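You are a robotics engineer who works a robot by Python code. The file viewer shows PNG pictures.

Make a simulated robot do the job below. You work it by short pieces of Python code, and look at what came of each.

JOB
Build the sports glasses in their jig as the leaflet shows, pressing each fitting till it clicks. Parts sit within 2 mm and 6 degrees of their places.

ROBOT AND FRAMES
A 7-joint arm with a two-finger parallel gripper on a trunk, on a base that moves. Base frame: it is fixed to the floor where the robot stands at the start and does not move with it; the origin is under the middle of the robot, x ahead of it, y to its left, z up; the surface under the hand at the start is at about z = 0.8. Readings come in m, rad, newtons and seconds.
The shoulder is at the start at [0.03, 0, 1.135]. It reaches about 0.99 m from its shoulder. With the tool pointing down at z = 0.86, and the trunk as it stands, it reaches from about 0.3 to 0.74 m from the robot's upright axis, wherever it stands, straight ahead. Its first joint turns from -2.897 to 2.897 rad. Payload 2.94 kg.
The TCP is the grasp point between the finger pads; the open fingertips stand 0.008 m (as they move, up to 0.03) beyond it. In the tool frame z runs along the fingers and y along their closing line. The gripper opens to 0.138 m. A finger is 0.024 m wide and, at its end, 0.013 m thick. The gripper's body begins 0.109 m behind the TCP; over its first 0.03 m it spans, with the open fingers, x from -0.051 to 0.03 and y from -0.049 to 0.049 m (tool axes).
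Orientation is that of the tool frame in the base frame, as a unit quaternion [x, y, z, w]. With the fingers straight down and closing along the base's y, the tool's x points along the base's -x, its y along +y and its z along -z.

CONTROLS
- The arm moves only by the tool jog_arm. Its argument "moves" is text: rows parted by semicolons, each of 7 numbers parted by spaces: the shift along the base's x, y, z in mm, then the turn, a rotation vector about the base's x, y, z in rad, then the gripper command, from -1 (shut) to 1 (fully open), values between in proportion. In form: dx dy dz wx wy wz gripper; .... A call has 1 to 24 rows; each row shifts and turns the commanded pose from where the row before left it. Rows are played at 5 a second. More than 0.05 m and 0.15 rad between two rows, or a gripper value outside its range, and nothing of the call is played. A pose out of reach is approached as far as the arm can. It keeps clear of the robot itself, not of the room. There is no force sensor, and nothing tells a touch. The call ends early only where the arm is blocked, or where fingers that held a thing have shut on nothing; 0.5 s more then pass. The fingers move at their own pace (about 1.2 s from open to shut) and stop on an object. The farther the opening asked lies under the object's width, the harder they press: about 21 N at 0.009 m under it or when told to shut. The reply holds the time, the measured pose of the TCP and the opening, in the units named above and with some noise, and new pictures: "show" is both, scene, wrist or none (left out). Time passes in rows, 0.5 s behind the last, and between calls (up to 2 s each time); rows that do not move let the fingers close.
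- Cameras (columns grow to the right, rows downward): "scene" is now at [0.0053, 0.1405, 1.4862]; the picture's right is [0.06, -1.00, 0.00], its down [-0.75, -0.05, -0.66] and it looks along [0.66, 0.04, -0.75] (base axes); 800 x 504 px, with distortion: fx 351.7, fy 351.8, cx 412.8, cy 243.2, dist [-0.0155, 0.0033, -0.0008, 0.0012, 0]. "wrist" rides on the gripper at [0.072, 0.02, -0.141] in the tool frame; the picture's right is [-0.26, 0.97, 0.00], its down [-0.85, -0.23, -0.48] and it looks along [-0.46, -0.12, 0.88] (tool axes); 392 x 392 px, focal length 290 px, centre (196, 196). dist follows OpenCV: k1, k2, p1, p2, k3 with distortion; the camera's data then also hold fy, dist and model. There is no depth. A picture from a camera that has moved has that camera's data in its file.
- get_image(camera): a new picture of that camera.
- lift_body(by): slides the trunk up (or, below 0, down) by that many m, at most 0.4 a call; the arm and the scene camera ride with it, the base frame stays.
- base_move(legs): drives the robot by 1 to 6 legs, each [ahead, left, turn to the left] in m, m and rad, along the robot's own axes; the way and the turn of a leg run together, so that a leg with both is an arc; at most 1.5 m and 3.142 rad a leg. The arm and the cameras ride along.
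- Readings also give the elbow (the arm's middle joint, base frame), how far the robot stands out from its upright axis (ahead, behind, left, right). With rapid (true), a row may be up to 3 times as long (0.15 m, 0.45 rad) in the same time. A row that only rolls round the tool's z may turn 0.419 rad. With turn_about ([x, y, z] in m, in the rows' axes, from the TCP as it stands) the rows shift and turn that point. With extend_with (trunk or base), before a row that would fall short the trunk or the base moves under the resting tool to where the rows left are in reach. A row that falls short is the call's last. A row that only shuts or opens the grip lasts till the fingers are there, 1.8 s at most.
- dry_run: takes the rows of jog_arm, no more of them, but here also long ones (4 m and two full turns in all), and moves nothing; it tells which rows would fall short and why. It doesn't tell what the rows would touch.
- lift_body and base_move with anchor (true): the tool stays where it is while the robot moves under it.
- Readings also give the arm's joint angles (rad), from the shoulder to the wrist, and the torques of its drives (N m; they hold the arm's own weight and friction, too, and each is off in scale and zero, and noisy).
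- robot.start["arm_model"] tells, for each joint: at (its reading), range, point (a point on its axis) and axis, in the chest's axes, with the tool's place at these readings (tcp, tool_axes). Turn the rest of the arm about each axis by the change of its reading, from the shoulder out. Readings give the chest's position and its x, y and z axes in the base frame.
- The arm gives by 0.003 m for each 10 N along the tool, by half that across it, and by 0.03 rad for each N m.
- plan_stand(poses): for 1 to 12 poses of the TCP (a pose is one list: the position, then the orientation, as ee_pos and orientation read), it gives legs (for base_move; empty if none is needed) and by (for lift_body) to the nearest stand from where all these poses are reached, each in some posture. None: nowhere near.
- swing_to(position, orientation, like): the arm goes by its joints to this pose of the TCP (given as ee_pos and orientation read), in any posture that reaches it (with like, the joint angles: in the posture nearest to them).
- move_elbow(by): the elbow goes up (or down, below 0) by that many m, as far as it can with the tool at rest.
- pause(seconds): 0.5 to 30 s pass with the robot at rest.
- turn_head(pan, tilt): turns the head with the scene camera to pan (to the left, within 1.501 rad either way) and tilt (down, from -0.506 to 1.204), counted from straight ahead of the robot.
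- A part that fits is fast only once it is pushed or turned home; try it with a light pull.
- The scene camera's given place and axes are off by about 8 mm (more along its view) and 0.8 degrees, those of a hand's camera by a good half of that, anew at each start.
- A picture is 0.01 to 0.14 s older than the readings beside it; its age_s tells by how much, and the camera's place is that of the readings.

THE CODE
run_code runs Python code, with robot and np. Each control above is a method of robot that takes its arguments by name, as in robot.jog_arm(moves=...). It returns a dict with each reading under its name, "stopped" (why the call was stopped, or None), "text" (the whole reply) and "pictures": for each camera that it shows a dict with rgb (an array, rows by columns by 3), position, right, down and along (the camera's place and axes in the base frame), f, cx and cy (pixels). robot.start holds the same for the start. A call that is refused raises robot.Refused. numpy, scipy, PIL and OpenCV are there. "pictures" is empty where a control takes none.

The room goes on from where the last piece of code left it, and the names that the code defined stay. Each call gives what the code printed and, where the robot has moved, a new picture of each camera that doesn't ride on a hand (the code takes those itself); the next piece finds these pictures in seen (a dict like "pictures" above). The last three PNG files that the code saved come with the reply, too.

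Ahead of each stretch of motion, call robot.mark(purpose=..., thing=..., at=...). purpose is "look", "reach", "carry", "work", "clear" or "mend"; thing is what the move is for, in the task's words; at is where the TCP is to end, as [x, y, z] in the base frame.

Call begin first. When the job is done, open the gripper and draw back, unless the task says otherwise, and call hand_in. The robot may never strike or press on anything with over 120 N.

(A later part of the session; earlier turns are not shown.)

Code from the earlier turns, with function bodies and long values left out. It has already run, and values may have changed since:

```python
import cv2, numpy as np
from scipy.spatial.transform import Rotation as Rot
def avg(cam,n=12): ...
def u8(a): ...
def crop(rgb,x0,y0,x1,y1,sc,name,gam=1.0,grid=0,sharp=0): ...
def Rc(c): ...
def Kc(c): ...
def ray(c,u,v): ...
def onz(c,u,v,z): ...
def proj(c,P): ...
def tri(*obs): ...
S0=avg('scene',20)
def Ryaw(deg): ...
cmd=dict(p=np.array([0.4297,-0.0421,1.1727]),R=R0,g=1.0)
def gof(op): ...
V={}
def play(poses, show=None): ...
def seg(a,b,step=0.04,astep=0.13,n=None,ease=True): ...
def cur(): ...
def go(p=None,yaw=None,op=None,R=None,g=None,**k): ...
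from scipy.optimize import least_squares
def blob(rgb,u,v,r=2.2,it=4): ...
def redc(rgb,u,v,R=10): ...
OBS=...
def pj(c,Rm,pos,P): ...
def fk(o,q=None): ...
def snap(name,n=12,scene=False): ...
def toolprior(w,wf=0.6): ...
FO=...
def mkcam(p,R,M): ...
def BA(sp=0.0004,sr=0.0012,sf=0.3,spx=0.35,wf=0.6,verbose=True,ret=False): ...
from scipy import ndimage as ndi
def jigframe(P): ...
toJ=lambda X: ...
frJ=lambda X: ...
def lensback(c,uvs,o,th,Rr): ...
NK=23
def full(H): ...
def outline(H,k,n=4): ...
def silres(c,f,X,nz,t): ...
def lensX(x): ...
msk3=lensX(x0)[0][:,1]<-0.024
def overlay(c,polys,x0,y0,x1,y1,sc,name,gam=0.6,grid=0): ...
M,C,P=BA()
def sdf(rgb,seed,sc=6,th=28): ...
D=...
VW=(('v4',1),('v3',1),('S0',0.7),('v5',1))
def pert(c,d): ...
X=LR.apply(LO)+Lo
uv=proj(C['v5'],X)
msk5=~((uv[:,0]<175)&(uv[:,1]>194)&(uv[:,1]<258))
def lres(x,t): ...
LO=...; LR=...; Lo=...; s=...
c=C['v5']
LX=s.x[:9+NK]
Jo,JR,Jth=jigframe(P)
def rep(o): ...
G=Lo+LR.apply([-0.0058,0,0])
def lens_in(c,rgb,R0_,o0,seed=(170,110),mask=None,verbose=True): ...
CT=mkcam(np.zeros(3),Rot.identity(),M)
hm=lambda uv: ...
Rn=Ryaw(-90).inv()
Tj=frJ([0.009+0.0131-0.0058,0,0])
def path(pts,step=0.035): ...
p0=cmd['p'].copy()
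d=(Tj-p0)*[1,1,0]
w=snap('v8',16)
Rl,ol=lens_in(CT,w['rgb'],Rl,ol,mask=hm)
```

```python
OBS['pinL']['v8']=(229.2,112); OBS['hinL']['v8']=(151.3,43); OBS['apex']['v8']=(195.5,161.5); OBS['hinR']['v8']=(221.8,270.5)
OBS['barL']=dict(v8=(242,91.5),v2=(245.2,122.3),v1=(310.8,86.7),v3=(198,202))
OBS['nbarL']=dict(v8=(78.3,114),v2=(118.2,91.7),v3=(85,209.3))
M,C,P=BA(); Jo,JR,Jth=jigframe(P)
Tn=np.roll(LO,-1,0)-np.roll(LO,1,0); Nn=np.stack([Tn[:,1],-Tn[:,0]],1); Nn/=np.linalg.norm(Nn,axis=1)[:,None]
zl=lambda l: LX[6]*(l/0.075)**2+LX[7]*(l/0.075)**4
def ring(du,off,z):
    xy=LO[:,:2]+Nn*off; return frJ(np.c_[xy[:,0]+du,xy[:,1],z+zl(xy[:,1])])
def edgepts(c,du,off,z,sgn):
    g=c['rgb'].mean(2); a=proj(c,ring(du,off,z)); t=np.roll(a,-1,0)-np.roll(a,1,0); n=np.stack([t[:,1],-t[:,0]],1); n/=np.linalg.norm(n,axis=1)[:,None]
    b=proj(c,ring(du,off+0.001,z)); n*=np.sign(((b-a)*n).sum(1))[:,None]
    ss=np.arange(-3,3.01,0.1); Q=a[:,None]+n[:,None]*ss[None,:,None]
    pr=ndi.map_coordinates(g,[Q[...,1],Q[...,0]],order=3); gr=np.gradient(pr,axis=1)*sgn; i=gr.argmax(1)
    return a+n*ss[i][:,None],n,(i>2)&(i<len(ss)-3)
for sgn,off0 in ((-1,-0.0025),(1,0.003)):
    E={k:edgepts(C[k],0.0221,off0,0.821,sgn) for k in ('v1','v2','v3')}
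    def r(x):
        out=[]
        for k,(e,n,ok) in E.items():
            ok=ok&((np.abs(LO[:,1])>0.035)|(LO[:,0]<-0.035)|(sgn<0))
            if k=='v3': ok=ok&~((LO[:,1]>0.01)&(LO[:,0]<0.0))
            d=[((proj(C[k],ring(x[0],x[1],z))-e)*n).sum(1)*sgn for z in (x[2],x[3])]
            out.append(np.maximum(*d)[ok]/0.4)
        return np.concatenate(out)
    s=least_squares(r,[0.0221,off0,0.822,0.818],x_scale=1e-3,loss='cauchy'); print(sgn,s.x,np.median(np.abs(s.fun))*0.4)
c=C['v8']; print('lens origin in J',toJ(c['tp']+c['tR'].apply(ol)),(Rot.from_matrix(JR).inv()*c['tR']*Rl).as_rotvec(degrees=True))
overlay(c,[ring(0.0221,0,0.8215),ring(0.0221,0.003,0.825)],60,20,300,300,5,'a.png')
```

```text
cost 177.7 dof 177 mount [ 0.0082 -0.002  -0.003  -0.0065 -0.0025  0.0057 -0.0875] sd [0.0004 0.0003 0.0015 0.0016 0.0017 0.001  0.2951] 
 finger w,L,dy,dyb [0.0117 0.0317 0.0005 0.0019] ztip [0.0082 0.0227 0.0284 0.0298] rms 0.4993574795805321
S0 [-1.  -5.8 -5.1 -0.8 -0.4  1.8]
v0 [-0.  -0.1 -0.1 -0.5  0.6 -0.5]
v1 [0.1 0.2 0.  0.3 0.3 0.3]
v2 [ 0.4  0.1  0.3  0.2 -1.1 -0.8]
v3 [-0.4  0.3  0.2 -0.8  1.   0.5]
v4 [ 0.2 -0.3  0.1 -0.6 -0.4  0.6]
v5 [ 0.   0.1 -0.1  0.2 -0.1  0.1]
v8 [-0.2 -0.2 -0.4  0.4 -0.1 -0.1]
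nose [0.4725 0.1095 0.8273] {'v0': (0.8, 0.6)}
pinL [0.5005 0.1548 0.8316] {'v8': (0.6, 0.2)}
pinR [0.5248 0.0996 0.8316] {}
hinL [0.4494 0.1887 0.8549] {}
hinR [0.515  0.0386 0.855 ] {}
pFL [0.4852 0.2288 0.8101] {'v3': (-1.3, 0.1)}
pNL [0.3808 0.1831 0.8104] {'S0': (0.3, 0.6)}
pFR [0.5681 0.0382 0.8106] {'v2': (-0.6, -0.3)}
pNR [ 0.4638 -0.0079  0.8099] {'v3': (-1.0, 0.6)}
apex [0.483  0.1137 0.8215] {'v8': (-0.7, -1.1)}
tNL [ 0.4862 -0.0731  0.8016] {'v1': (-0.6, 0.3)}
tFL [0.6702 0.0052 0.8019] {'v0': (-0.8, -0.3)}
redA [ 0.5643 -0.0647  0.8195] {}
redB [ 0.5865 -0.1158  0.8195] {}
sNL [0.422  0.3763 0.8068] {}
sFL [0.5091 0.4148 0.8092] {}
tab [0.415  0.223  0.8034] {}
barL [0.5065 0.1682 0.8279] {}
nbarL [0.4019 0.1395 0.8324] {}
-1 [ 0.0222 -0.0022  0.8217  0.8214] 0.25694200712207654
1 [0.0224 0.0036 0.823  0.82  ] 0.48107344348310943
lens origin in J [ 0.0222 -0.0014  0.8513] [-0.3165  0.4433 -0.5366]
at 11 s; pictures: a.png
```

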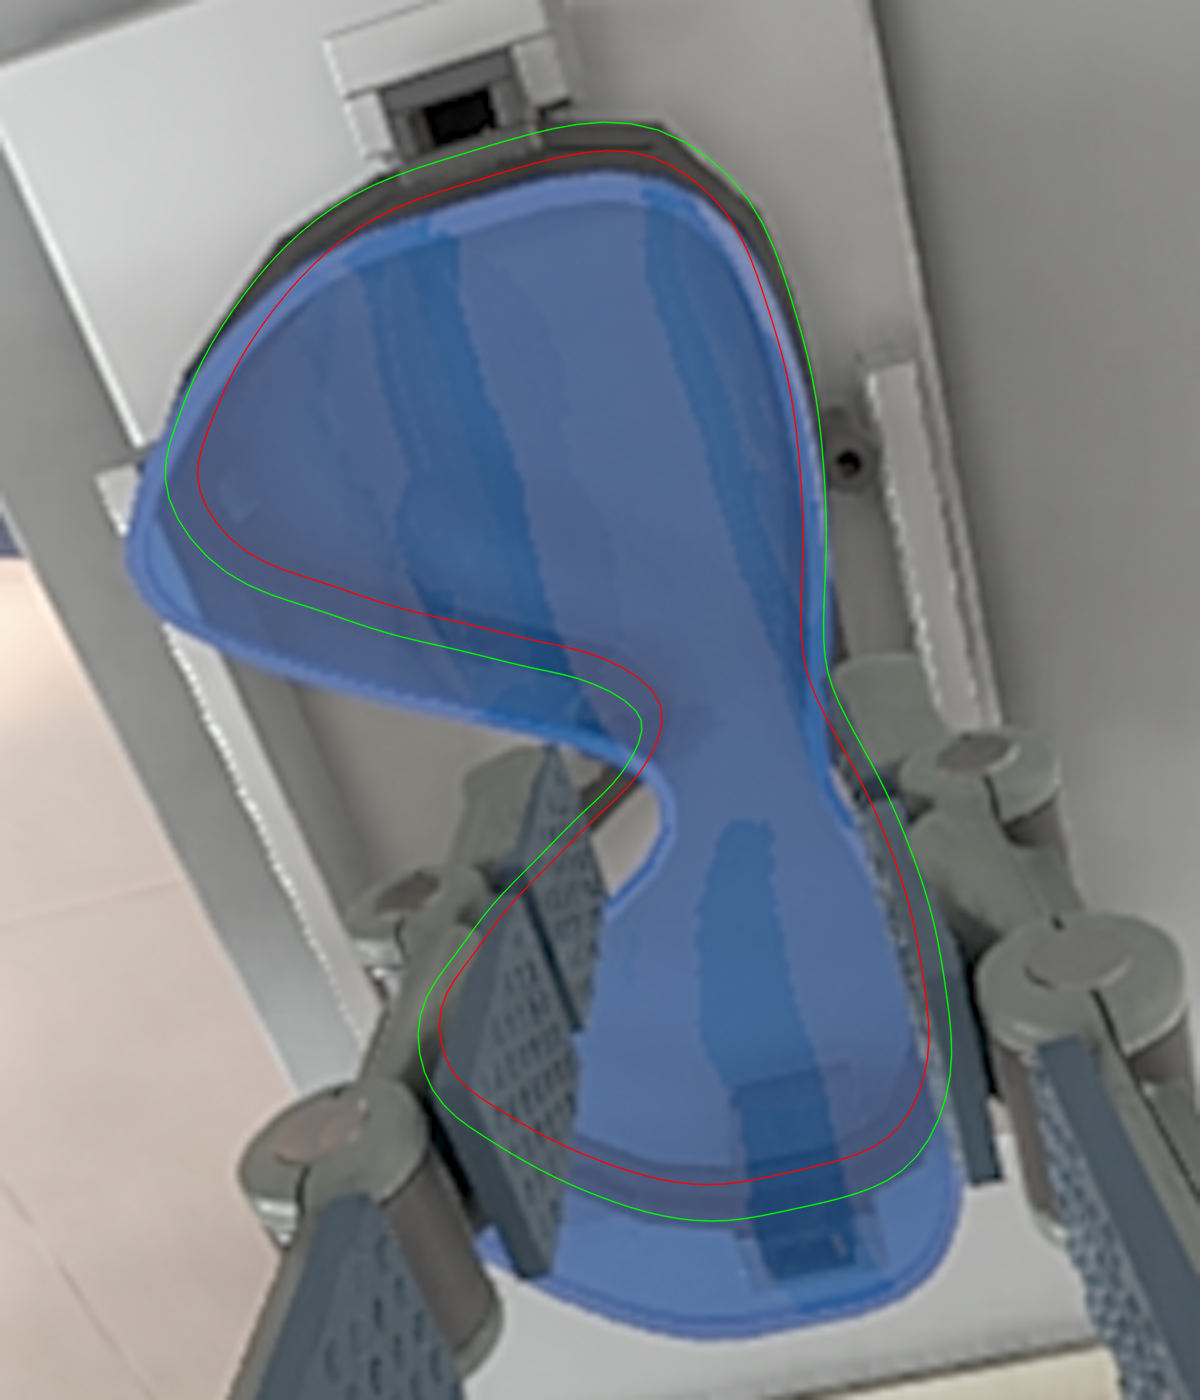

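```python
def topview(c,X,half,res):
    n=int(half/res); g=np.arange(-n,n+1)*res; U,L=np.meshgrid(g,g,indexing='ij')
    Q=X+U.reshape(-1,1)*JR[:,0]+L.reshape(-1,1)*JR[:,1]; uv=pj(c,Rc(c),c['position'],Q)
    if uv.min()<0 or uv.max()>391: return None
    return ndi.map_coordinates(np.sqrt(c['rgb'].mean(2)),[uv[:,1],uv[:,0]],order=3).reshape(U.shape).astype(np.float32)
def match(cr,c,X,half=0.004,srch=0.003,res=0.0002):
    a=topview(cr,X,half,res); b=topview(c,X,half+srch,res)
    if a is None or b is None: return None,0
    r=cv2.matchTemplate(b,a,cv2.TM_CCOEFF_NORMED); i,j=np.unravel_index(r.argmax(),r.shape)
    if min(i,j)==0 or max(i,j)==r.shape[0]-1: return None,0
    di=0.5*(r[i-1,j]-r[i+1,j])/(r[i-1,j]-2*r[i,j]+r[i+1,j]); dj=0.5*(r[i,j-1]-r[i,j+1])/(r[i,j-1]-2*r[i,j]+r[i,j+1]); m=(r.shape[0]-1)/2
    return proj(c,X+(i+di-m)*res*JR[:,0]+(j+dj-m)*res*JR[:,1])[0],r[i,j]
def locate(name,refs,marks,extra=(),thr=0.85,verbose=True):
    w=V[name]; p,R=toolprior(w); c=mkcam(p,R,M); c['rgb']=w['rgb']; ob=[]
    for n in marks:
        X=P[n] if isinstance(n,str) else n
        best=max([match(C[r],c,X) for r in refs],key=lambda t:t[1])
        if best[1]>thr: ob.append((n if isinstance(n,str) else 'x',X,best[0],best[1]))
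    for n,uv in extra: ob.append((n,P[n],np.array(uv),1))
    def cam(x): return mkcam(p+x[:3],Rot.from_rotvec(x[3:])*R,M)
    def r(x): c=cam(x); return np.concatenate([(proj(c,X)[0]-uv)/0.35 for n,X,uv,_ in ob]+[x[:3]/0.0005,x[3:]/0.0012])
    s=least_squares(r,np.zeros(6),x_scale=1e-3,loss='soft_l1',f_scale=1.5); c=cam(s.x); c['rgb']=w['rgb']; C[name]=c
    if verbose: print(name,'corr',np.round(s.x*1000,1),'tcp-cmd(J)',np.round((c['tp']-w['cmd']['p'])@JR*1000,1),[(n,round(float(sc),2),np.round(proj(c,X)[0]-uv,1).tolist()) for n,X,uv,sc in ob])
    return c
ol=np.array([0,0.00635,0.0298])
go(cmd['p']+JR@[0.0003,0.0006,-0.0125],yaw=Jth-90+0.55,step=0.005)
snap('v9'); c=locate('v9',['v8','v2'],['pinL','hinL','barL','nbarL','pFL'])
Rl,ol2=lens_in(CT,c['rgb'],Rl,ol,mask=hm); print(ol2)
print('lens origin in J',toJ(c['tp']+c['tR'].apply(ol)),(Rot.from_matrix(JR).inv()*c['tR']*Rl).as_rotvec(degrees=True))
overlay(c,[ring(0.0223,0,0.8225)],60,20,300,300,5,'a.png')
```

```text
t 12.2 cmd [0.4872 0.1166 0.8698] ee-cmd [ 0.6 -0.4 -1.8] fk-cmd [ 0.9 -0.3 -1. ] dR [-4.9  3.2 -1.1] op 0.0354 tq [0.09, -16.04, -2.48, -4.31, 0.14, -0.02, -0.08]
v9 corr [-0.3 -0.   0.   0.3 -0.   0.1] tcp-cmd(J) [ 0.4  0.  -1. ] [('pinL', 0.92, [0.1, -0.4]), ('hinL', 0.96, [-0.2, 0.4]), ('barL', 0.98, [0.2, 0.1]), ('nbarL', 0.99, [-0.1, -0.3])]
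lens fit med 0.21589928293414548 n 141 sd [0.1 0.1 0.4 5.5 3.1 1.5 0.2]
[-0.0002  0.0063  0.0304]
lens origin in J [0.023  0.0006 0.839 ] [-0.3177  0.3179 -0.1131]
at 12 s; pictures: scene, a.png
```

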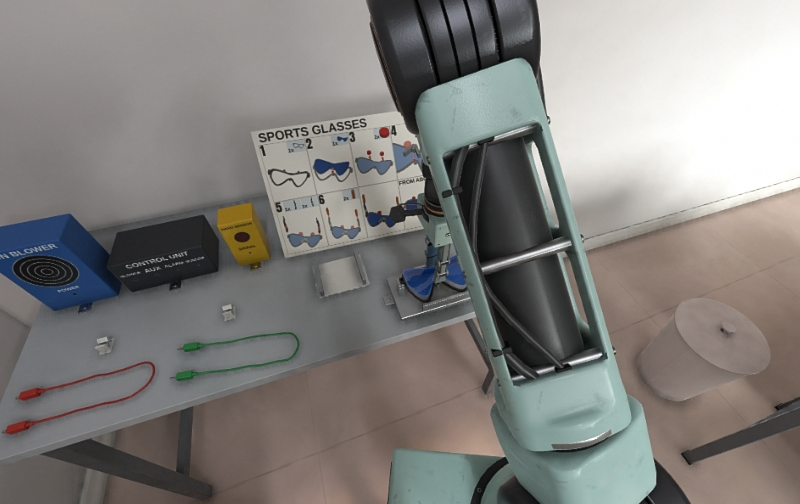

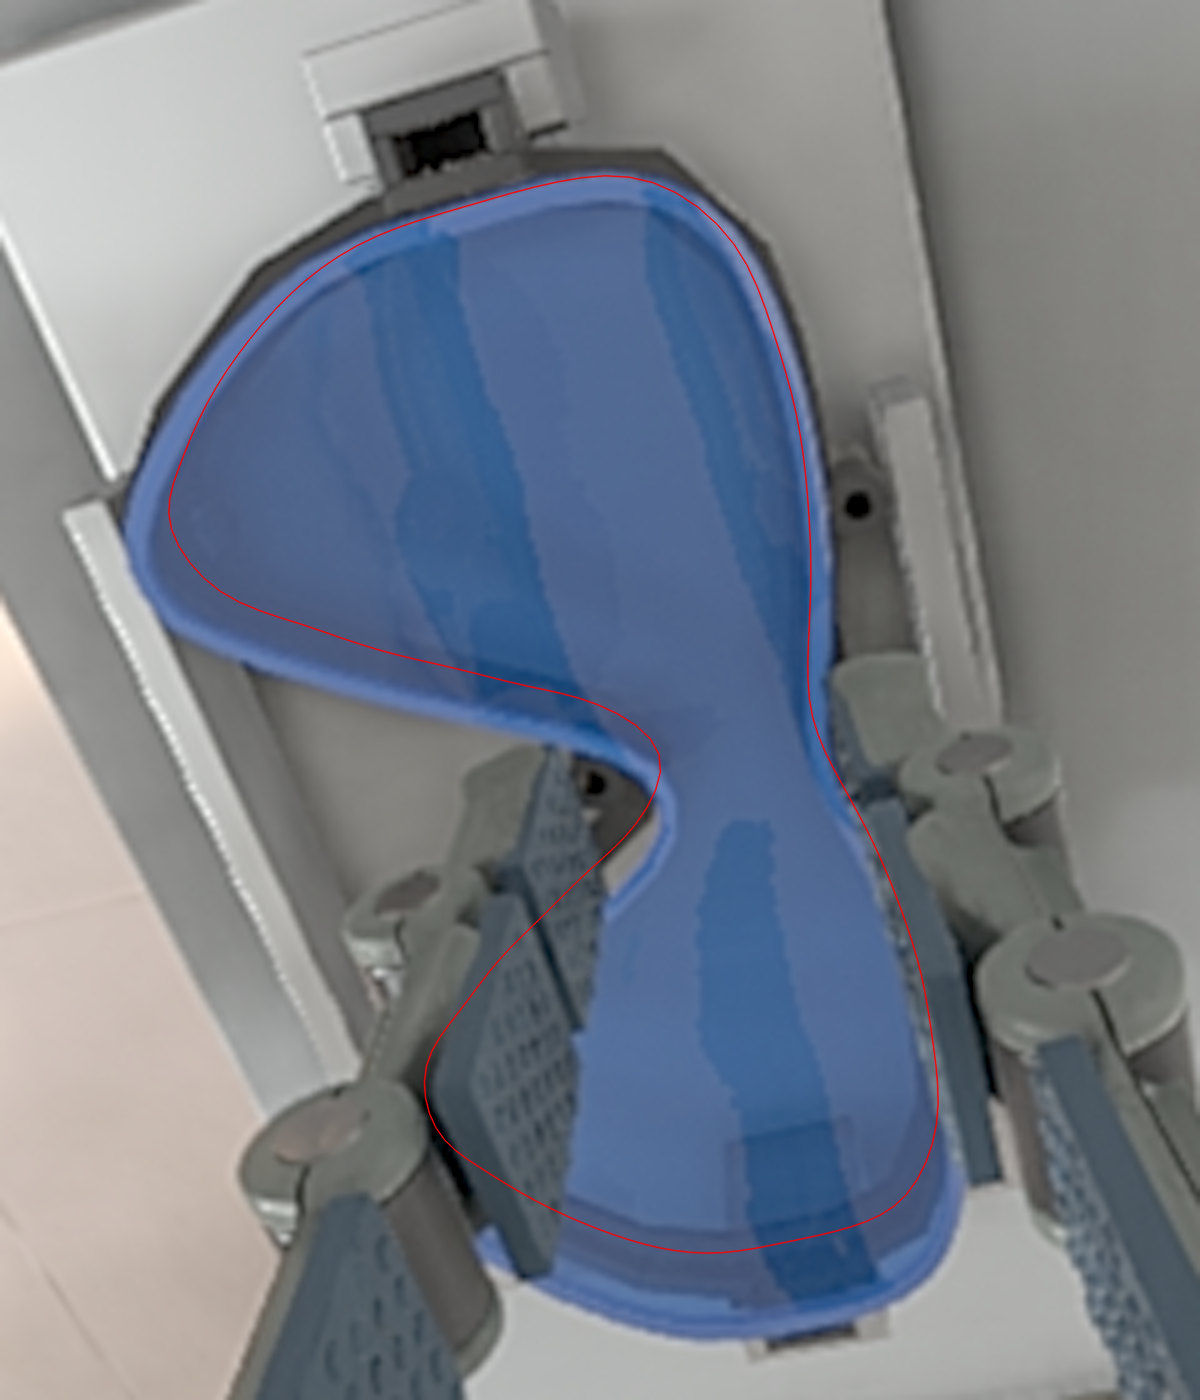

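```python
go(cmd['p']+JR@[-0.0005,-0.0005,-0.0100],step=0.003)
snap('v10'); c=locate('v10',['v8','v9'],['pinL','hinL','barL','nbarL','pFL'])
Rl,ol2=lens_in(CT,c['rgb'],Rl,ol,mask=hm); print(ol2)
print('lens origin in J',toJ(c['tp']+c['tR'].apply(ol)),(Rot.from_matrix(JR).inv()*c['tR']*Rl).as_rotvec(degrees=True))
overlay(c,[ring(0.0223,0,0.8225)],60,20,300,300,5,'a.png')
```

```text
t 13.3 cmd [0.487  0.116  0.8598] ee-cmd [-0.5 -0.1 -0. ] fk-cmd [-0.2 -0.   0.1] dR [-3.4  1.9 -0.1] op 0.0354 tq [0.33, -16.12, -1.91, -4.23, 0.16, -0.03, -0.13]
v10 corr [-0.2 -0.1  0.1 -0.4  0.4 -0.8] tcp-cmd(J) [-0.3  0.2 -0.1] [('pinL', 0.93, [-0.8, 0.1]), ('hinL', 0.98, [1.8, -0.5]), ('barL', 0.97, [-0.1, 0.3]), ('nbarL', 1.0, [-0.2, 0.2])]
lens fit med 0.23473822132588254 n 141 sd [0.1 0.1 0.4 5.4 3.1 1.6 0.1]
[-0.0001  0.0064  0.0302]
lens origin in J [0.0218 0.0002 0.8299] [-0.2974  0.2521 -0.0388]
at 13 s; pictures: scene, a.png
```

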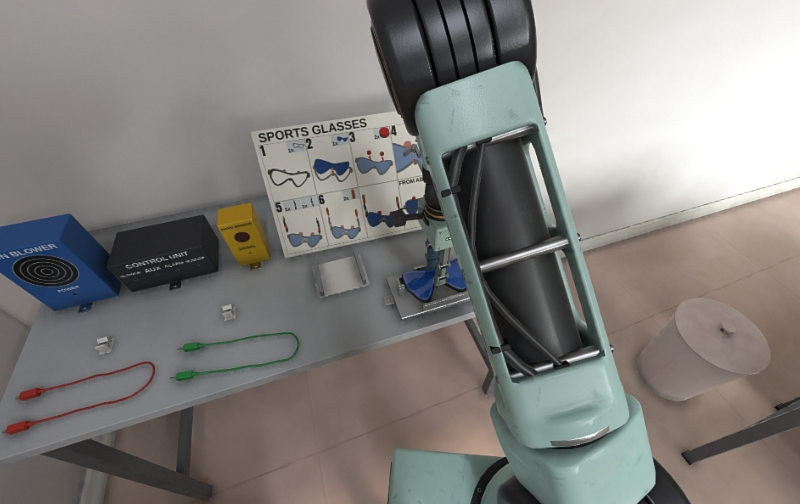

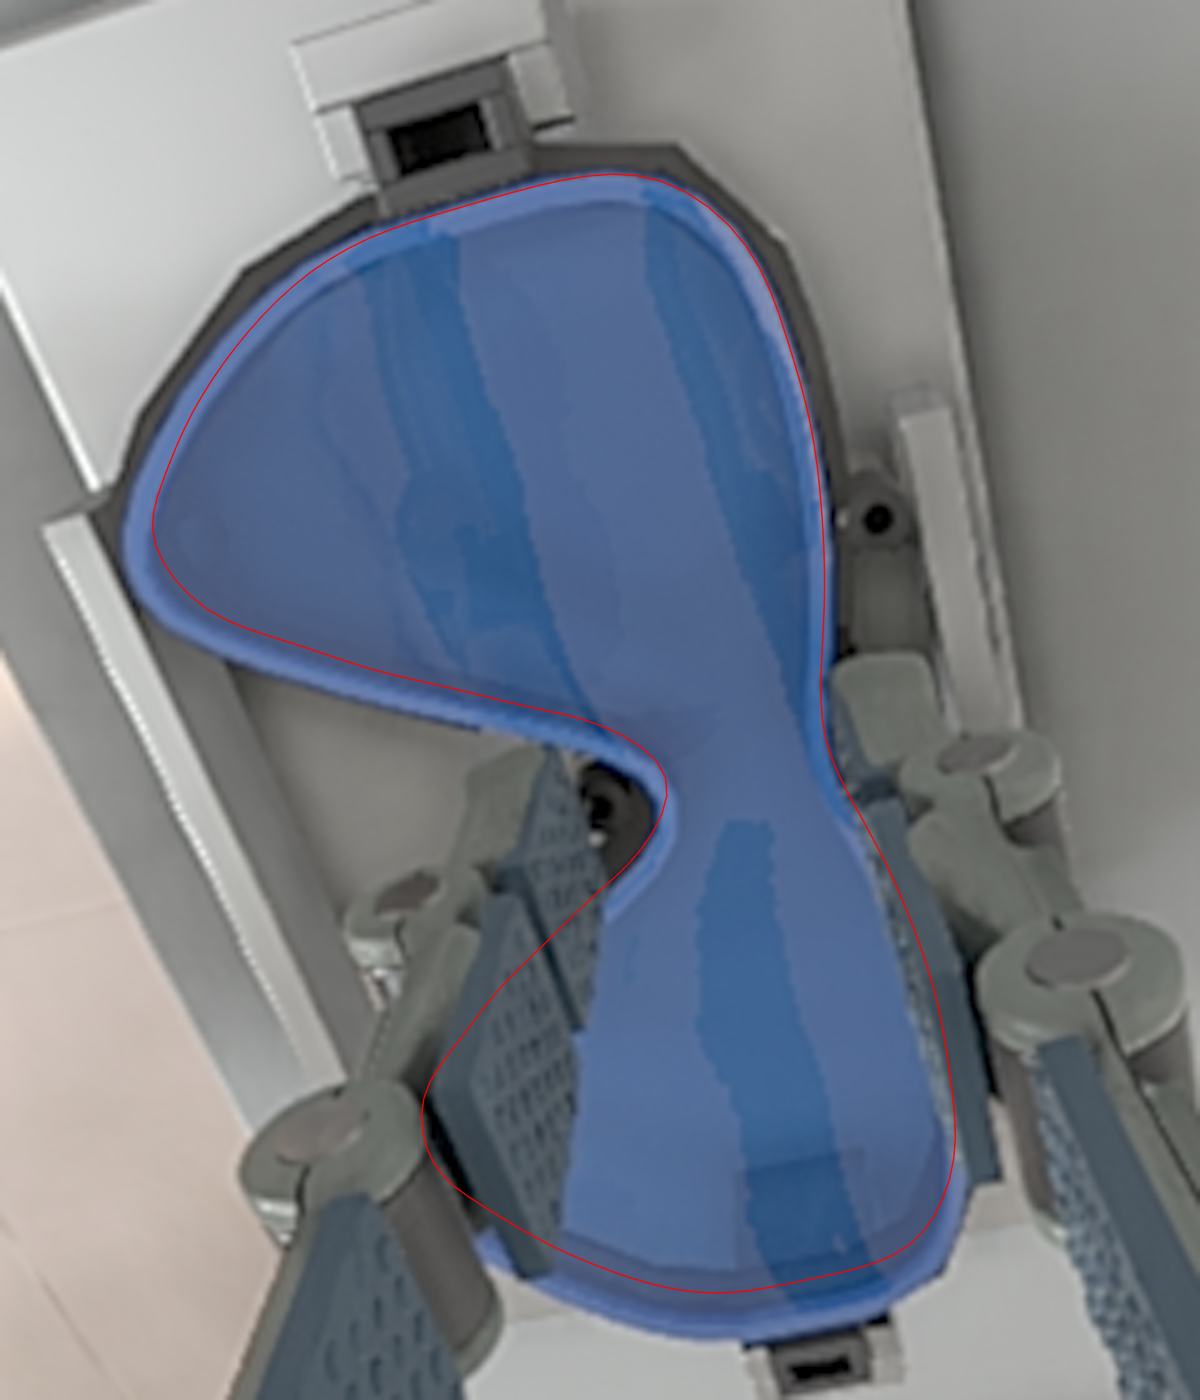

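```python
go(cmd['p']+JR@[0.0003,0,-0.003],n=2)
snap('v11'); c=locate('v11',['v8','v9'],['pinL','barL','nbarL','pFL'])
Rl,ol2=lens_in(CT,c['rgb'],Rl,ol,mask=hm); print(ol2)
print('lens origin in J',toJ(c['tp']+c['tR'].apply(ol)),(Rot.from_matrix(JR).inv()*c['tR']*Rl).as_rotvec(degrees=True))
overlay(c,[ring(0.0223,0,0.8225)],60,20,300,310,5,'a.png')
```

```text
t 13.9 cmd [0.4873 0.1161 0.8568] ee-cmd [-0.2 -0.1  1.3] fk-cmd [-0.6 -0.3  1.7] dR [-4.3  3.4  0.2] op 0.0354 tq [0.17, -13.68, -1.9, -3.68, 0.07, -0.17, -0.01]
v11 corr [-0.2 -0.1  0.2  0.   0.1 -0.1] tcp-cmd(J) [-1.   0.1  1.5] [('pinL', 0.94, [-0.4, -0.1]), ('barL', 0.97, [0.5, 0.1]), ('nbarL', 0.99, [-0.1, 0.0])]
lens fit med 0.2055220147710981 n 141 sd [0.1 0.1 0.3 5.2 2.8 1.5 0.1]
[-0.0001  0.0064  0.03  ]
lens origin in J [0.0214 0.0002 0.8285] [-0.3178  0.2008  0.0285]
at 14 s; pictures: scene, a.png
```

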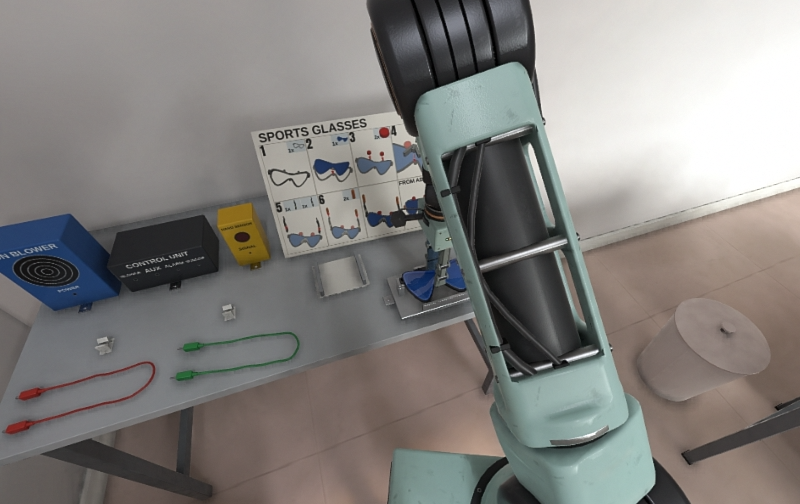

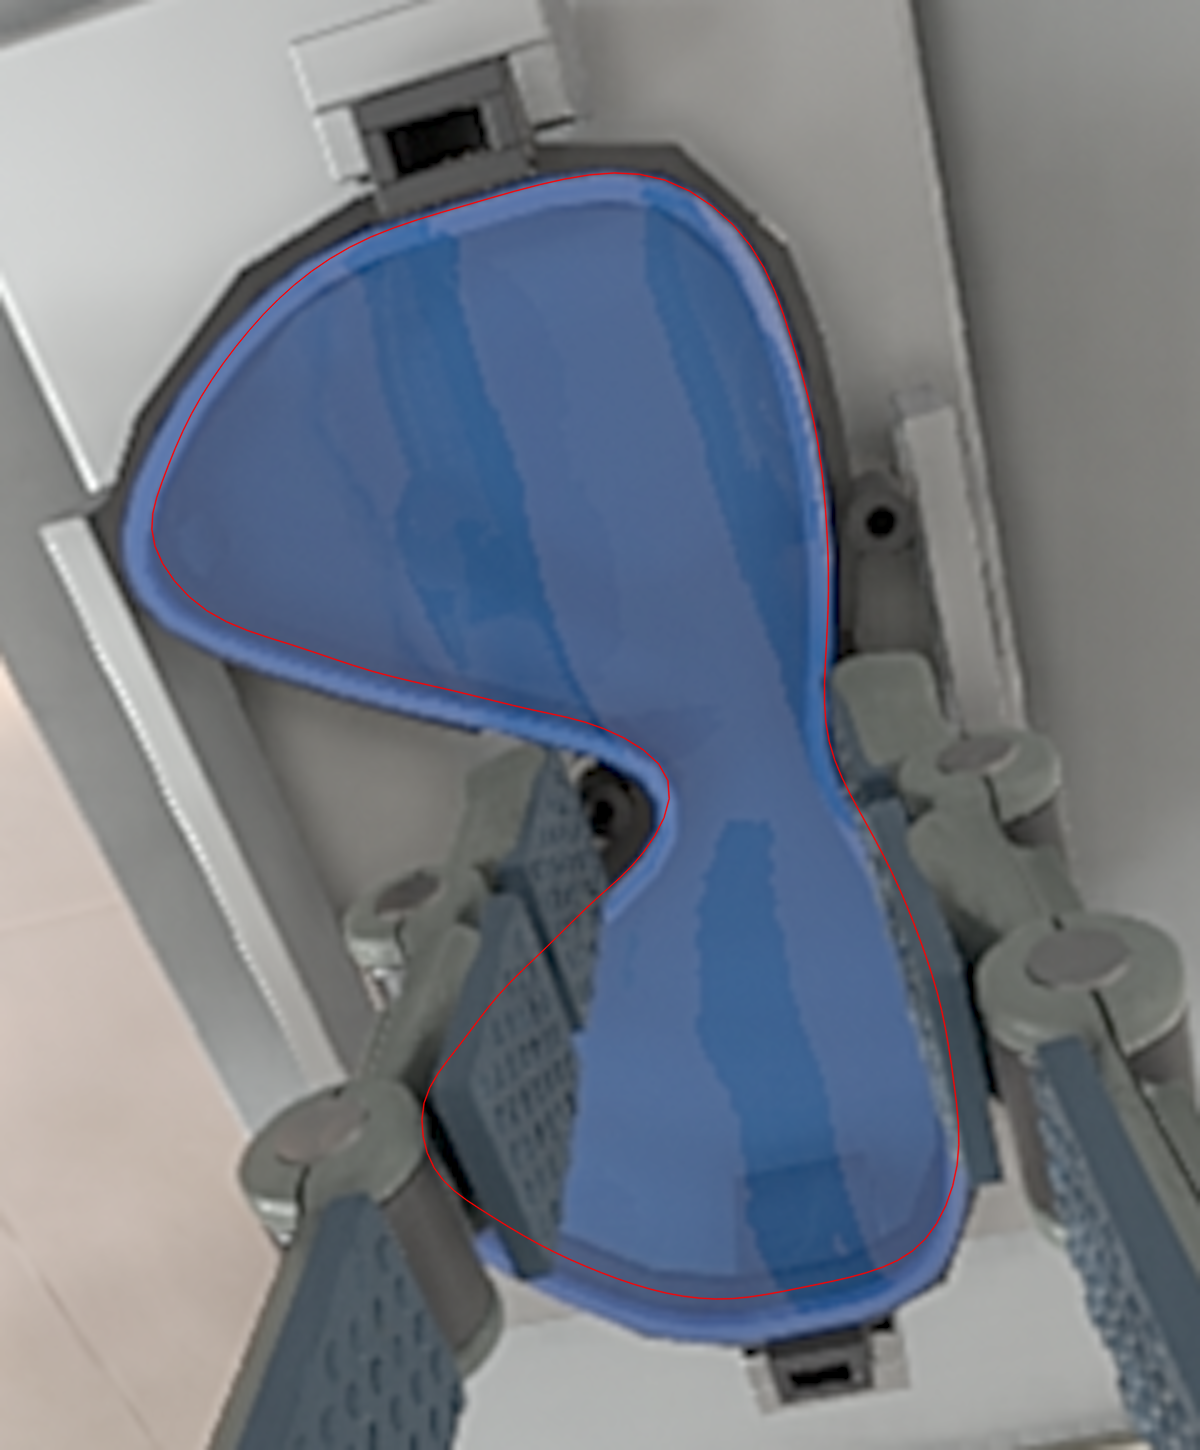

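```python
go(cmd['p']+JR@[0.0003,0,0.0017],n=1)
snap('v12'); c=locate('v12',['v8','v9'],['pinL','barL','nbarL','pFL'])
q=toJ(c['tp']+c['tR'].apply(ol)); print('lens origin in J',q)
if abs(q[0]-0.0223)<0.0006 and abs(q[1])<0.0006:
    go(op=0.042,n=4)
    snap('v13'); c=locate('v13',['v8','v9'],['pinL','barL','nbarL','pFL'])
    Rl2,ol2=lens_in(c,c['rgb'],Rot.from_matrix(JR),frJ([0.0223,0,0.823]),mask=lambda uv: ~((uv[:,0]<184)&(uv[:,1]>190)&(uv[:,1]<280)))
    print('lens in J',toJ(ol2),(Rot.from_matrix(JR).inv()*Rl2).as_rotvec(degrees=True))
overlay(c,[ring(0.0223,0,0.8225)],60,20,300,310,5,'a.png')
```

```text
t 14.3 cmd [0.4875 0.1162 0.8585] ee-cmd [-0.3 -0.2 -0.3] fk-cmd [-1.3 -0.6 -0.3] dR [-4.3  4.9 -0.3] op 0.0354 tq [-0.14, -15.89, -2.18, -4.26, 0.07, -0.14, -0.13]
v12 corr [ 0.  -0.   0.3  0.1  0.  -0.1] tcp-cmd(J) [-1.3  0.  -0.3] [('pinL', 0.94, [-0.3, -0.0]), ('barL', 0.97, [0.6, 0.1]), ('nbarL', 0.99, [-0.1, 0.0])]
lens origin in J [0.0214 0.0001 0.8284]
at 14 s; pictures: scene, a.png
```

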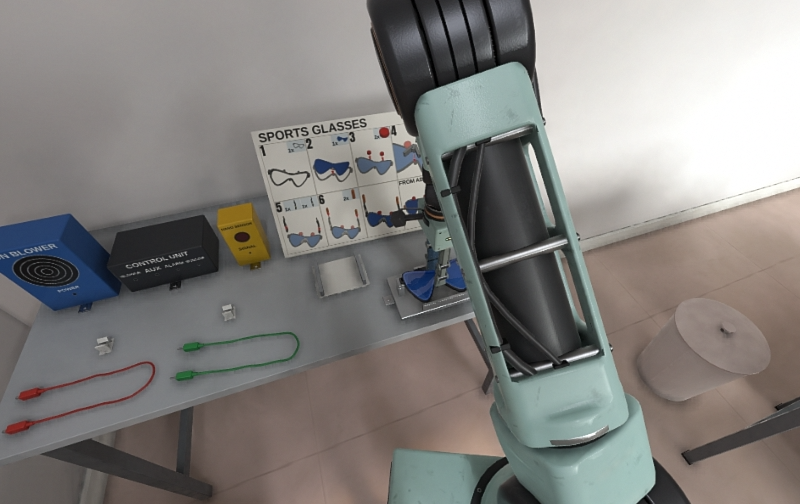

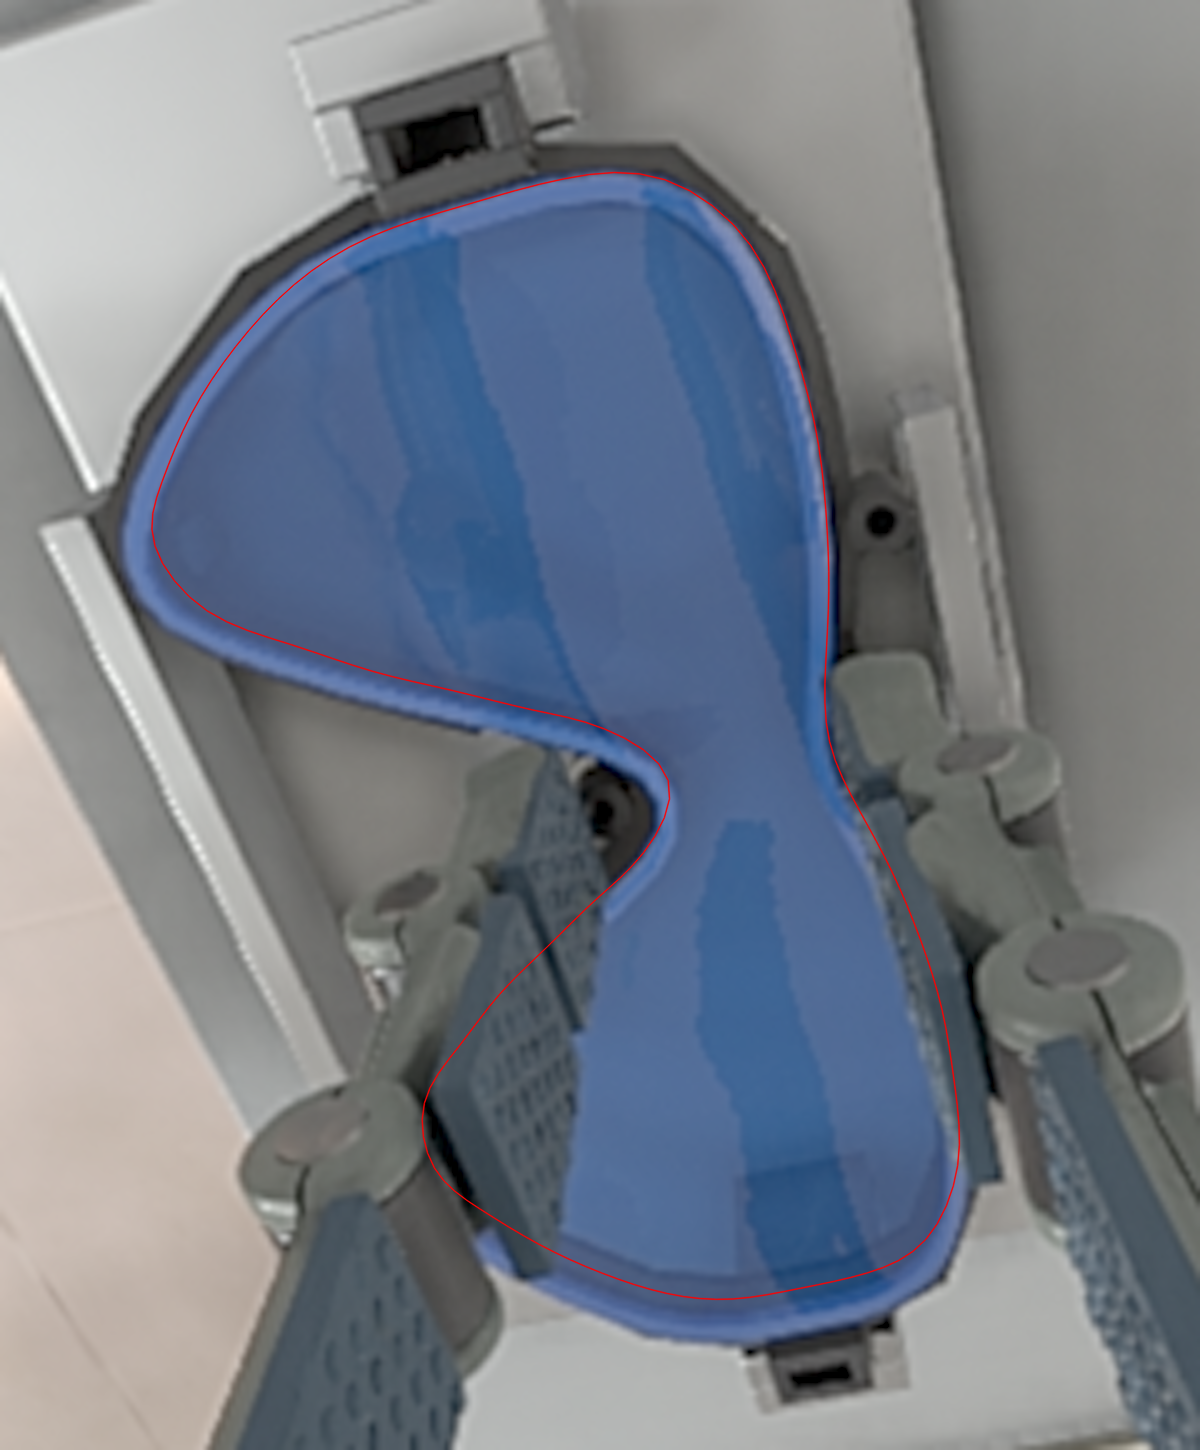

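```python
go(cmd['p']+JR@[0.0003,0,0.0008],n=2)
snap('v12'); c=locate('v12',['v8','v9'],['pinL','barL','nbarL','pFL'])
q=toJ(c['tp']+c['tR'].apply(ol)); print('lens origin in J',q)
if abs(q[0]-0.0223)<0.0006 and abs(q[1])<0.0006:
    go(op=0.042,n=4)
    snap('v13'); c=locate('v13',['v8','v9'],['pinL','barL','nbarL','pFL'])
    Rl2,ol2=lens_in(c,c['rgb'],Rot.from_matrix(JR),frJ([0.0223,0,0.823]),mask=lambda uv: ~((uv[:,0]<184)&(uv[:,1]>190)&(uv[:,1]<280)))
    print('lens in J',toJ(ol2),(Rot.from_matrix(JR).inv()*Rl2).as_rotvec(degrees=True))
overlay(c,[ring(0.0223,0,0.8225)],60,20,300,310,5,'a.png')
```

```text
t 14.8 cmd [0.4878 0.1163 0.8593] ee-cmd [ 0.9  0.3 -0.4] fk-cmd [ 0.2 -1.1 -0.1] dR [-4.8  2.5 -1. ] op 0.0354 tq [0.04, -15.49, -2.21, -4.78, -0.01, -0.01, -0.03]
v12 corr [-0.8  0.1  0.2  0.1  0.1 -0.1] tcp-cmd(J) [-0.8 -0.1 -0. ] [('pinL', 0.96, [-0.3, -0.1]), ('barL', 0.97, [0.3, 0.1]), ('nbarL', 0.99, [-0.1, -0.0])]
lens origin in J [ 0.0222 -0.0001  0.8294]
t 16.0 cmd [0.4878 0.1163 0.8593] ee-cmd [ 1.   0.2 -0.2] fk-cmd [ 0.2 -1.1 -0.1] dR [-4.8  2.5  0. ] op 0.0418 tq [0.22, -15.9, -2.41, -4.11, 0.07, 0.02, -0.08]
v13 corr [-0.8  0.   0.3  0.1  0.2  0.1] tcp-cmd(J) [-0.8 -0.3  0.2] [('pinL', 0.95, [-0.6, -0.0]), ('barL', 0.98, [0.6, 0.0]), ('nbarL', 0.99, [-0.2, 0.0])]
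lens fit med 0.12611514009874658 n 140 sd [0.  0.1 0.3 3.3 4.2 1.1 0.1]
lens in J [ 0.0232 -0.0009  0.8262] [ 0.3378 -2.316  -0.8546]
at 16 s; pictures: scene, a.png
```

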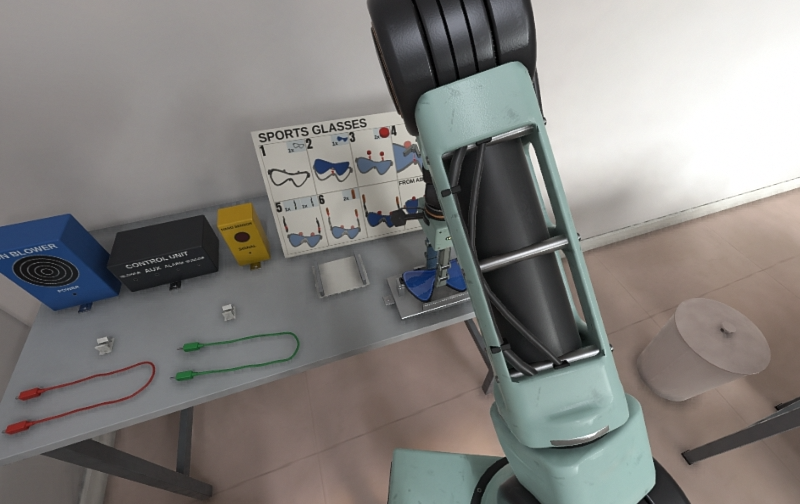

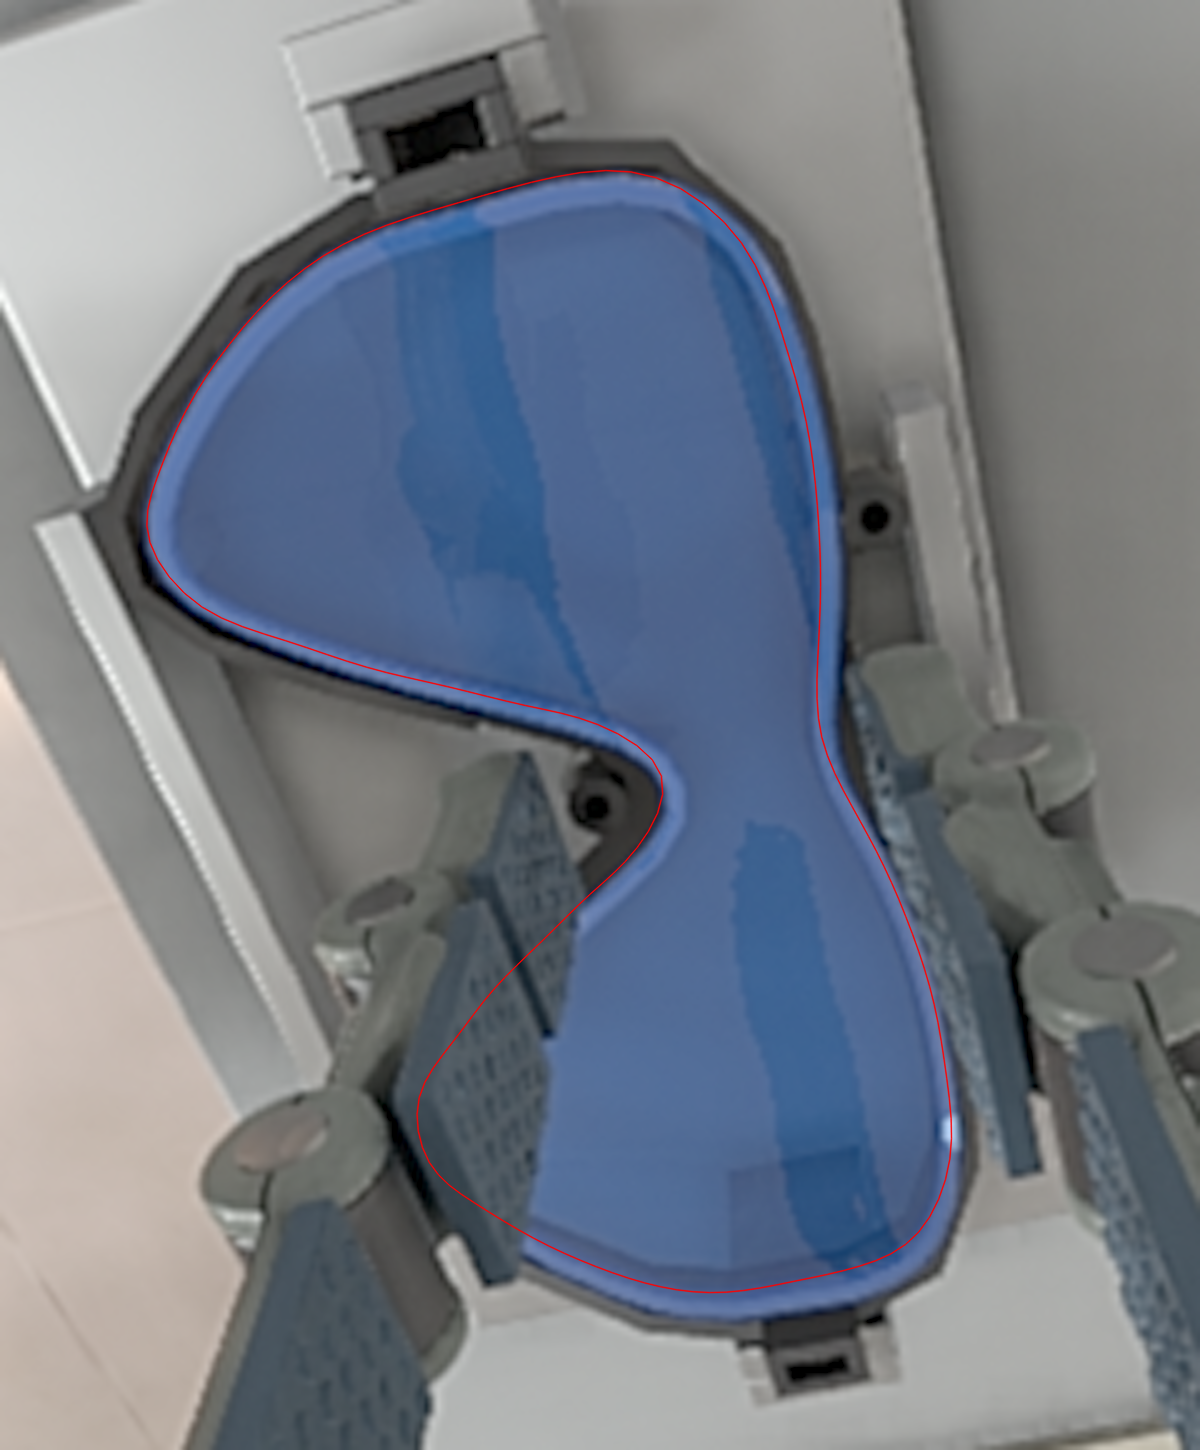

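```python
Pb=frJ([0.0215,-0.0005,0.862])
robot.mark(purpose='work',thing='lens',at=list(frJ([0.02,0,0.852])))
a=cur(); b=(a[0]+[0,0,0.003],a[1],a[2]); c2=(Pb,a[1],-1.0)
play(seg(a,b,n=1)+seg(b,c2,n=3)+seg(c2,(frJ([0.0215,-0.0005,0.8565]),a[1],-1.0),n=3))
def lensnow(name,mask):
    snap(name); c=locate(name,['v8','v9'],['pinL','barL','nbarL','pFL'])
    Rl2,ol2=lens_in(c,c['rgb'],Rot.from_matrix(JR),frJ([0.0223,0,0.824]),mask=mask)
    print('lens in J',toJ(ol2),(Rot.from_matrix(JR).inv()*Rl2).as_rotvec(degrees=True),'tcp',toJ(c['tp']))
    return c
cm=lambda uv: uv[:,1]<158
c=lensnow('v14',cm)
overlay(c,[ring(0.0223,0,0.8225)],60,20,300,310,5,'a.png',grid=10)
```

```text
t 17.9 cmd [0.4924 0.1177 0.8565] ee-cmd [-1.  -0.3 -0.8] fk-cmd [-0.6  0.9 -0.3] dR [-3.7  2.8 -0.9] op 0.0000 tq [0.51, -15.79, -2.21, -4.4, 0.2, -0.09, -0.07]
v14 corr [-0.4 -0.3 -0.3 -0.1 -0.   0.2] tcp-cmd(J) [-0.9  0.9 -0.7] [('pinL', 0.96, [-0.4, -0.1]), ('barL', 0.97, [0.1, 0.1]), ('nbarL', 0.99, [0.1, 0.1])]
lens fit med 0.1210636897650405 n 68 sd [0.1 0.3 0.6 7.4 6.3 4.6 0.1]
lens in J [ 0.0235 -0.0007  0.8297] [-0.5012 -2.7876 -0.6895] tcp [0.0206 0.0004 0.8558]
at 18 s; pictures: scene, a.png
```

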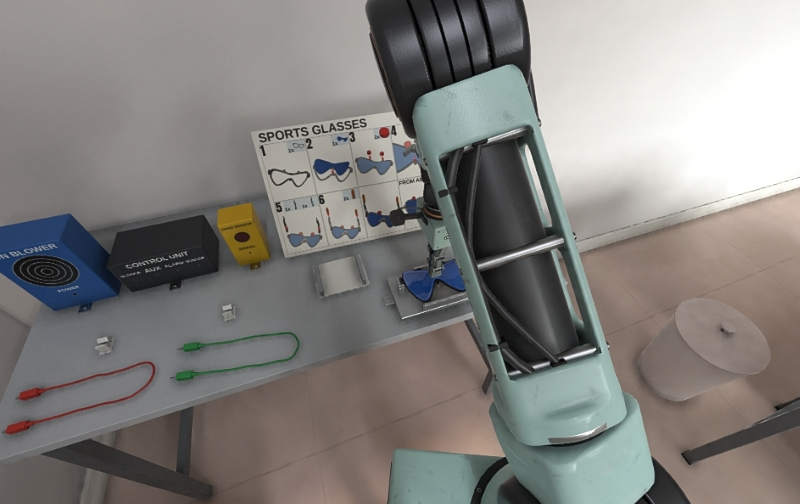

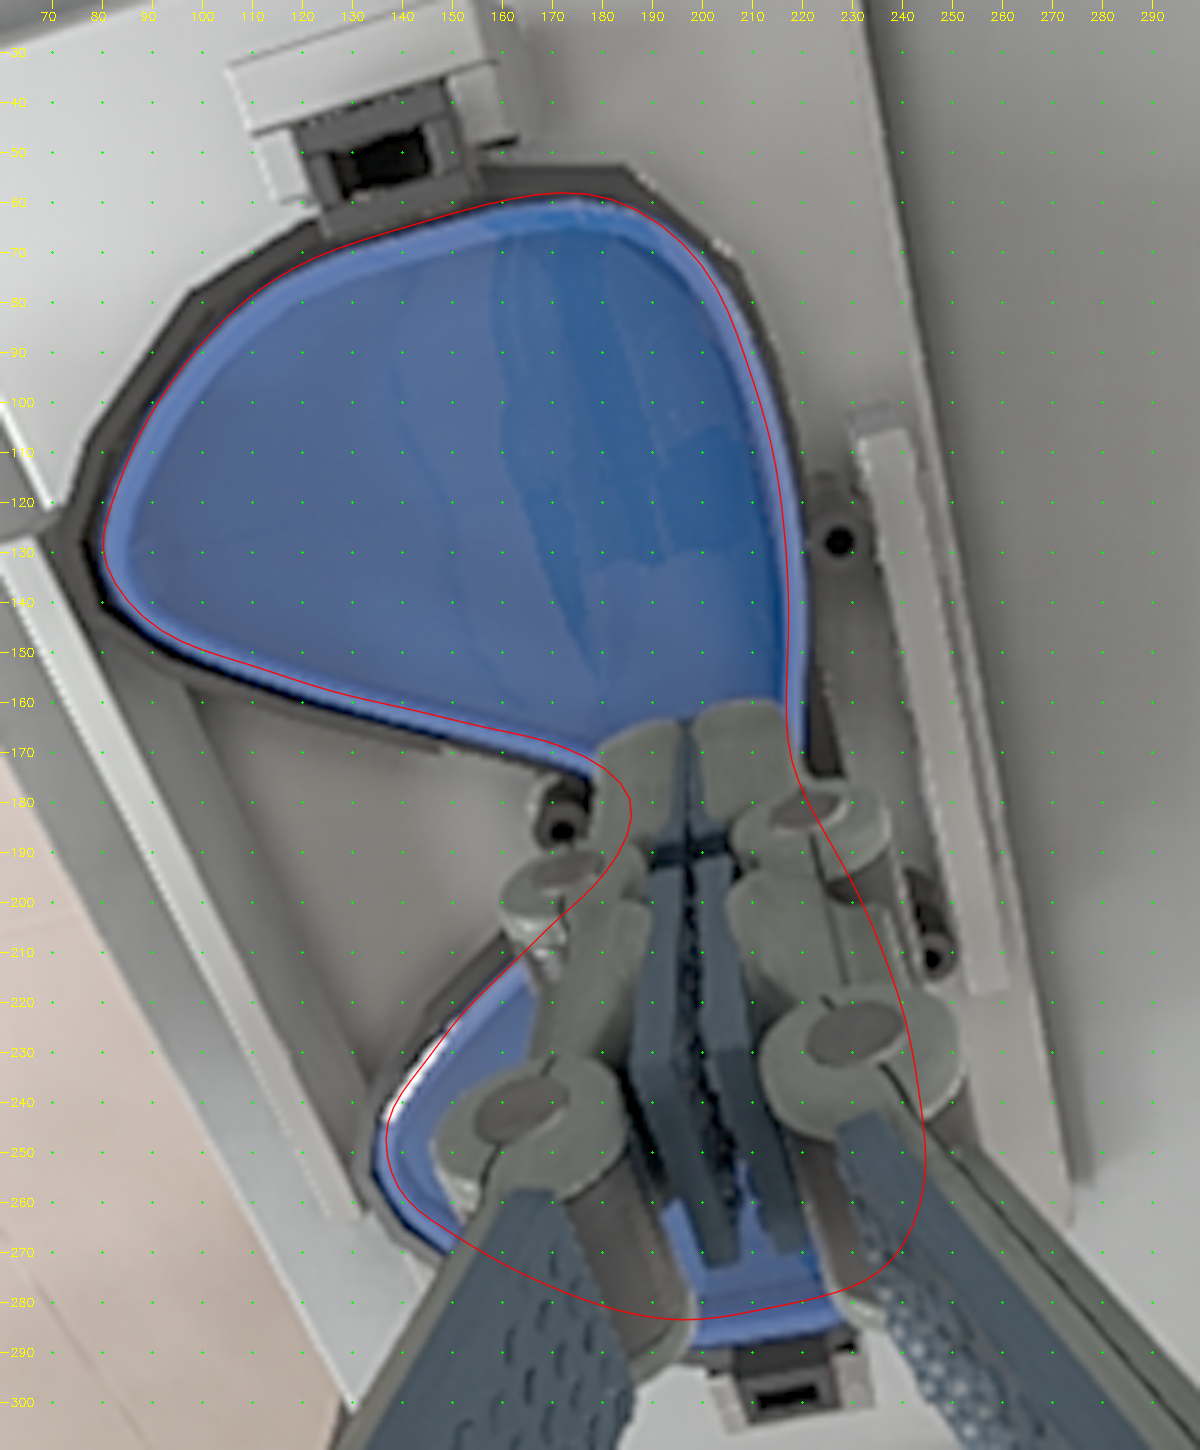

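```python
for z in (0.026,0.027,0.028,0.029): print(z,proj(CT,[0.0117,0,z]))
cm=lambda uv: (uv[:,1]<158)|((uv[:,0]<174)&(uv[:,1]<178))|((uv[:,0]<160)&(uv[:,1]>215)&(uv[:,1]<265))|((uv[:,0]>200)&(uv[:,0]<224)&(uv[:,1]>275))
c=lensnow('v14',cm)
a=cur(); b=(frJ([0.0215,-0.0005,0.8535]),a[1],-1.0); c2=(frJ([0.0195,0.0005,0.8535]),Ryaw(Jth-90+1.2),-1.0)
play(seg(a,b,n=2)+seg(b,c2,n=3))
c=lensnow('v15',cm)
overlay(c,[ring(0.0223,0,0.8225)],60,20,300,310,5,'a.png',grid=10)
```

```text
0.026 [[196.8672 163.7645]]
0.027 [[196.8607 163.157 ]]
0.028 [[196.8542 162.5552]]
0.029 [[196.8478 161.959 ]]
v14 corr [-0.4 -0.3 -0.3 -0.1 -0.   0.2] tcp-cmd(J) [-0.9  0.9 -0.7] [('pinL', 0.96, [-0.4, -0.1]), ('barL', 0.97, [0.1, 0.1]), ('nbarL', 0.99, [0.1, 0.1])]
lens fit med 0.06774907710794457 n 107 sd [ 1.3  1.3  3.7  7.9  4.3 11.9  0.2]
lens in J [-0.1731  0.034   0.4288] [ 36.4282  95.4321 -53.4179] tcp [0.0206 0.0004 0.8558]
t 19.2 cmd [0.4901 0.1178 0.8535] ee-cmd [ 1.2 -0.6  2.1] fk-cmd [ 1.8 -1.4  1.4] dR [-0.7 -1.9 -3.4] op 0.0000 tq [0.22, -14.42, -2.58, -3.13, -0.22, 0.16, -0.13]
v15 corr [-0.4  0.3  0.1  0.   0.2  0.2] tcp-cmd(J) [ 0.8 -0.8  1.4] [('pinL', 0.95, [-0.3, -0.4]), ('barL', 0.98, [0.3, 0.1]), ('nbarL', 0.99, [-0.1, 0.1])]
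lens fit med 0.09189264625480537 n 107 sd [ 1.1  1.1  3.5  7.6  4.3 11.3  0.2]
lens in J [-0.1649  0.0362  0.4384] [ 37.1817  94.8375 -53.7199] tcp [ 0.0203 -0.0003  0.8549]
at 19 s; pictures: scene, a.png
```

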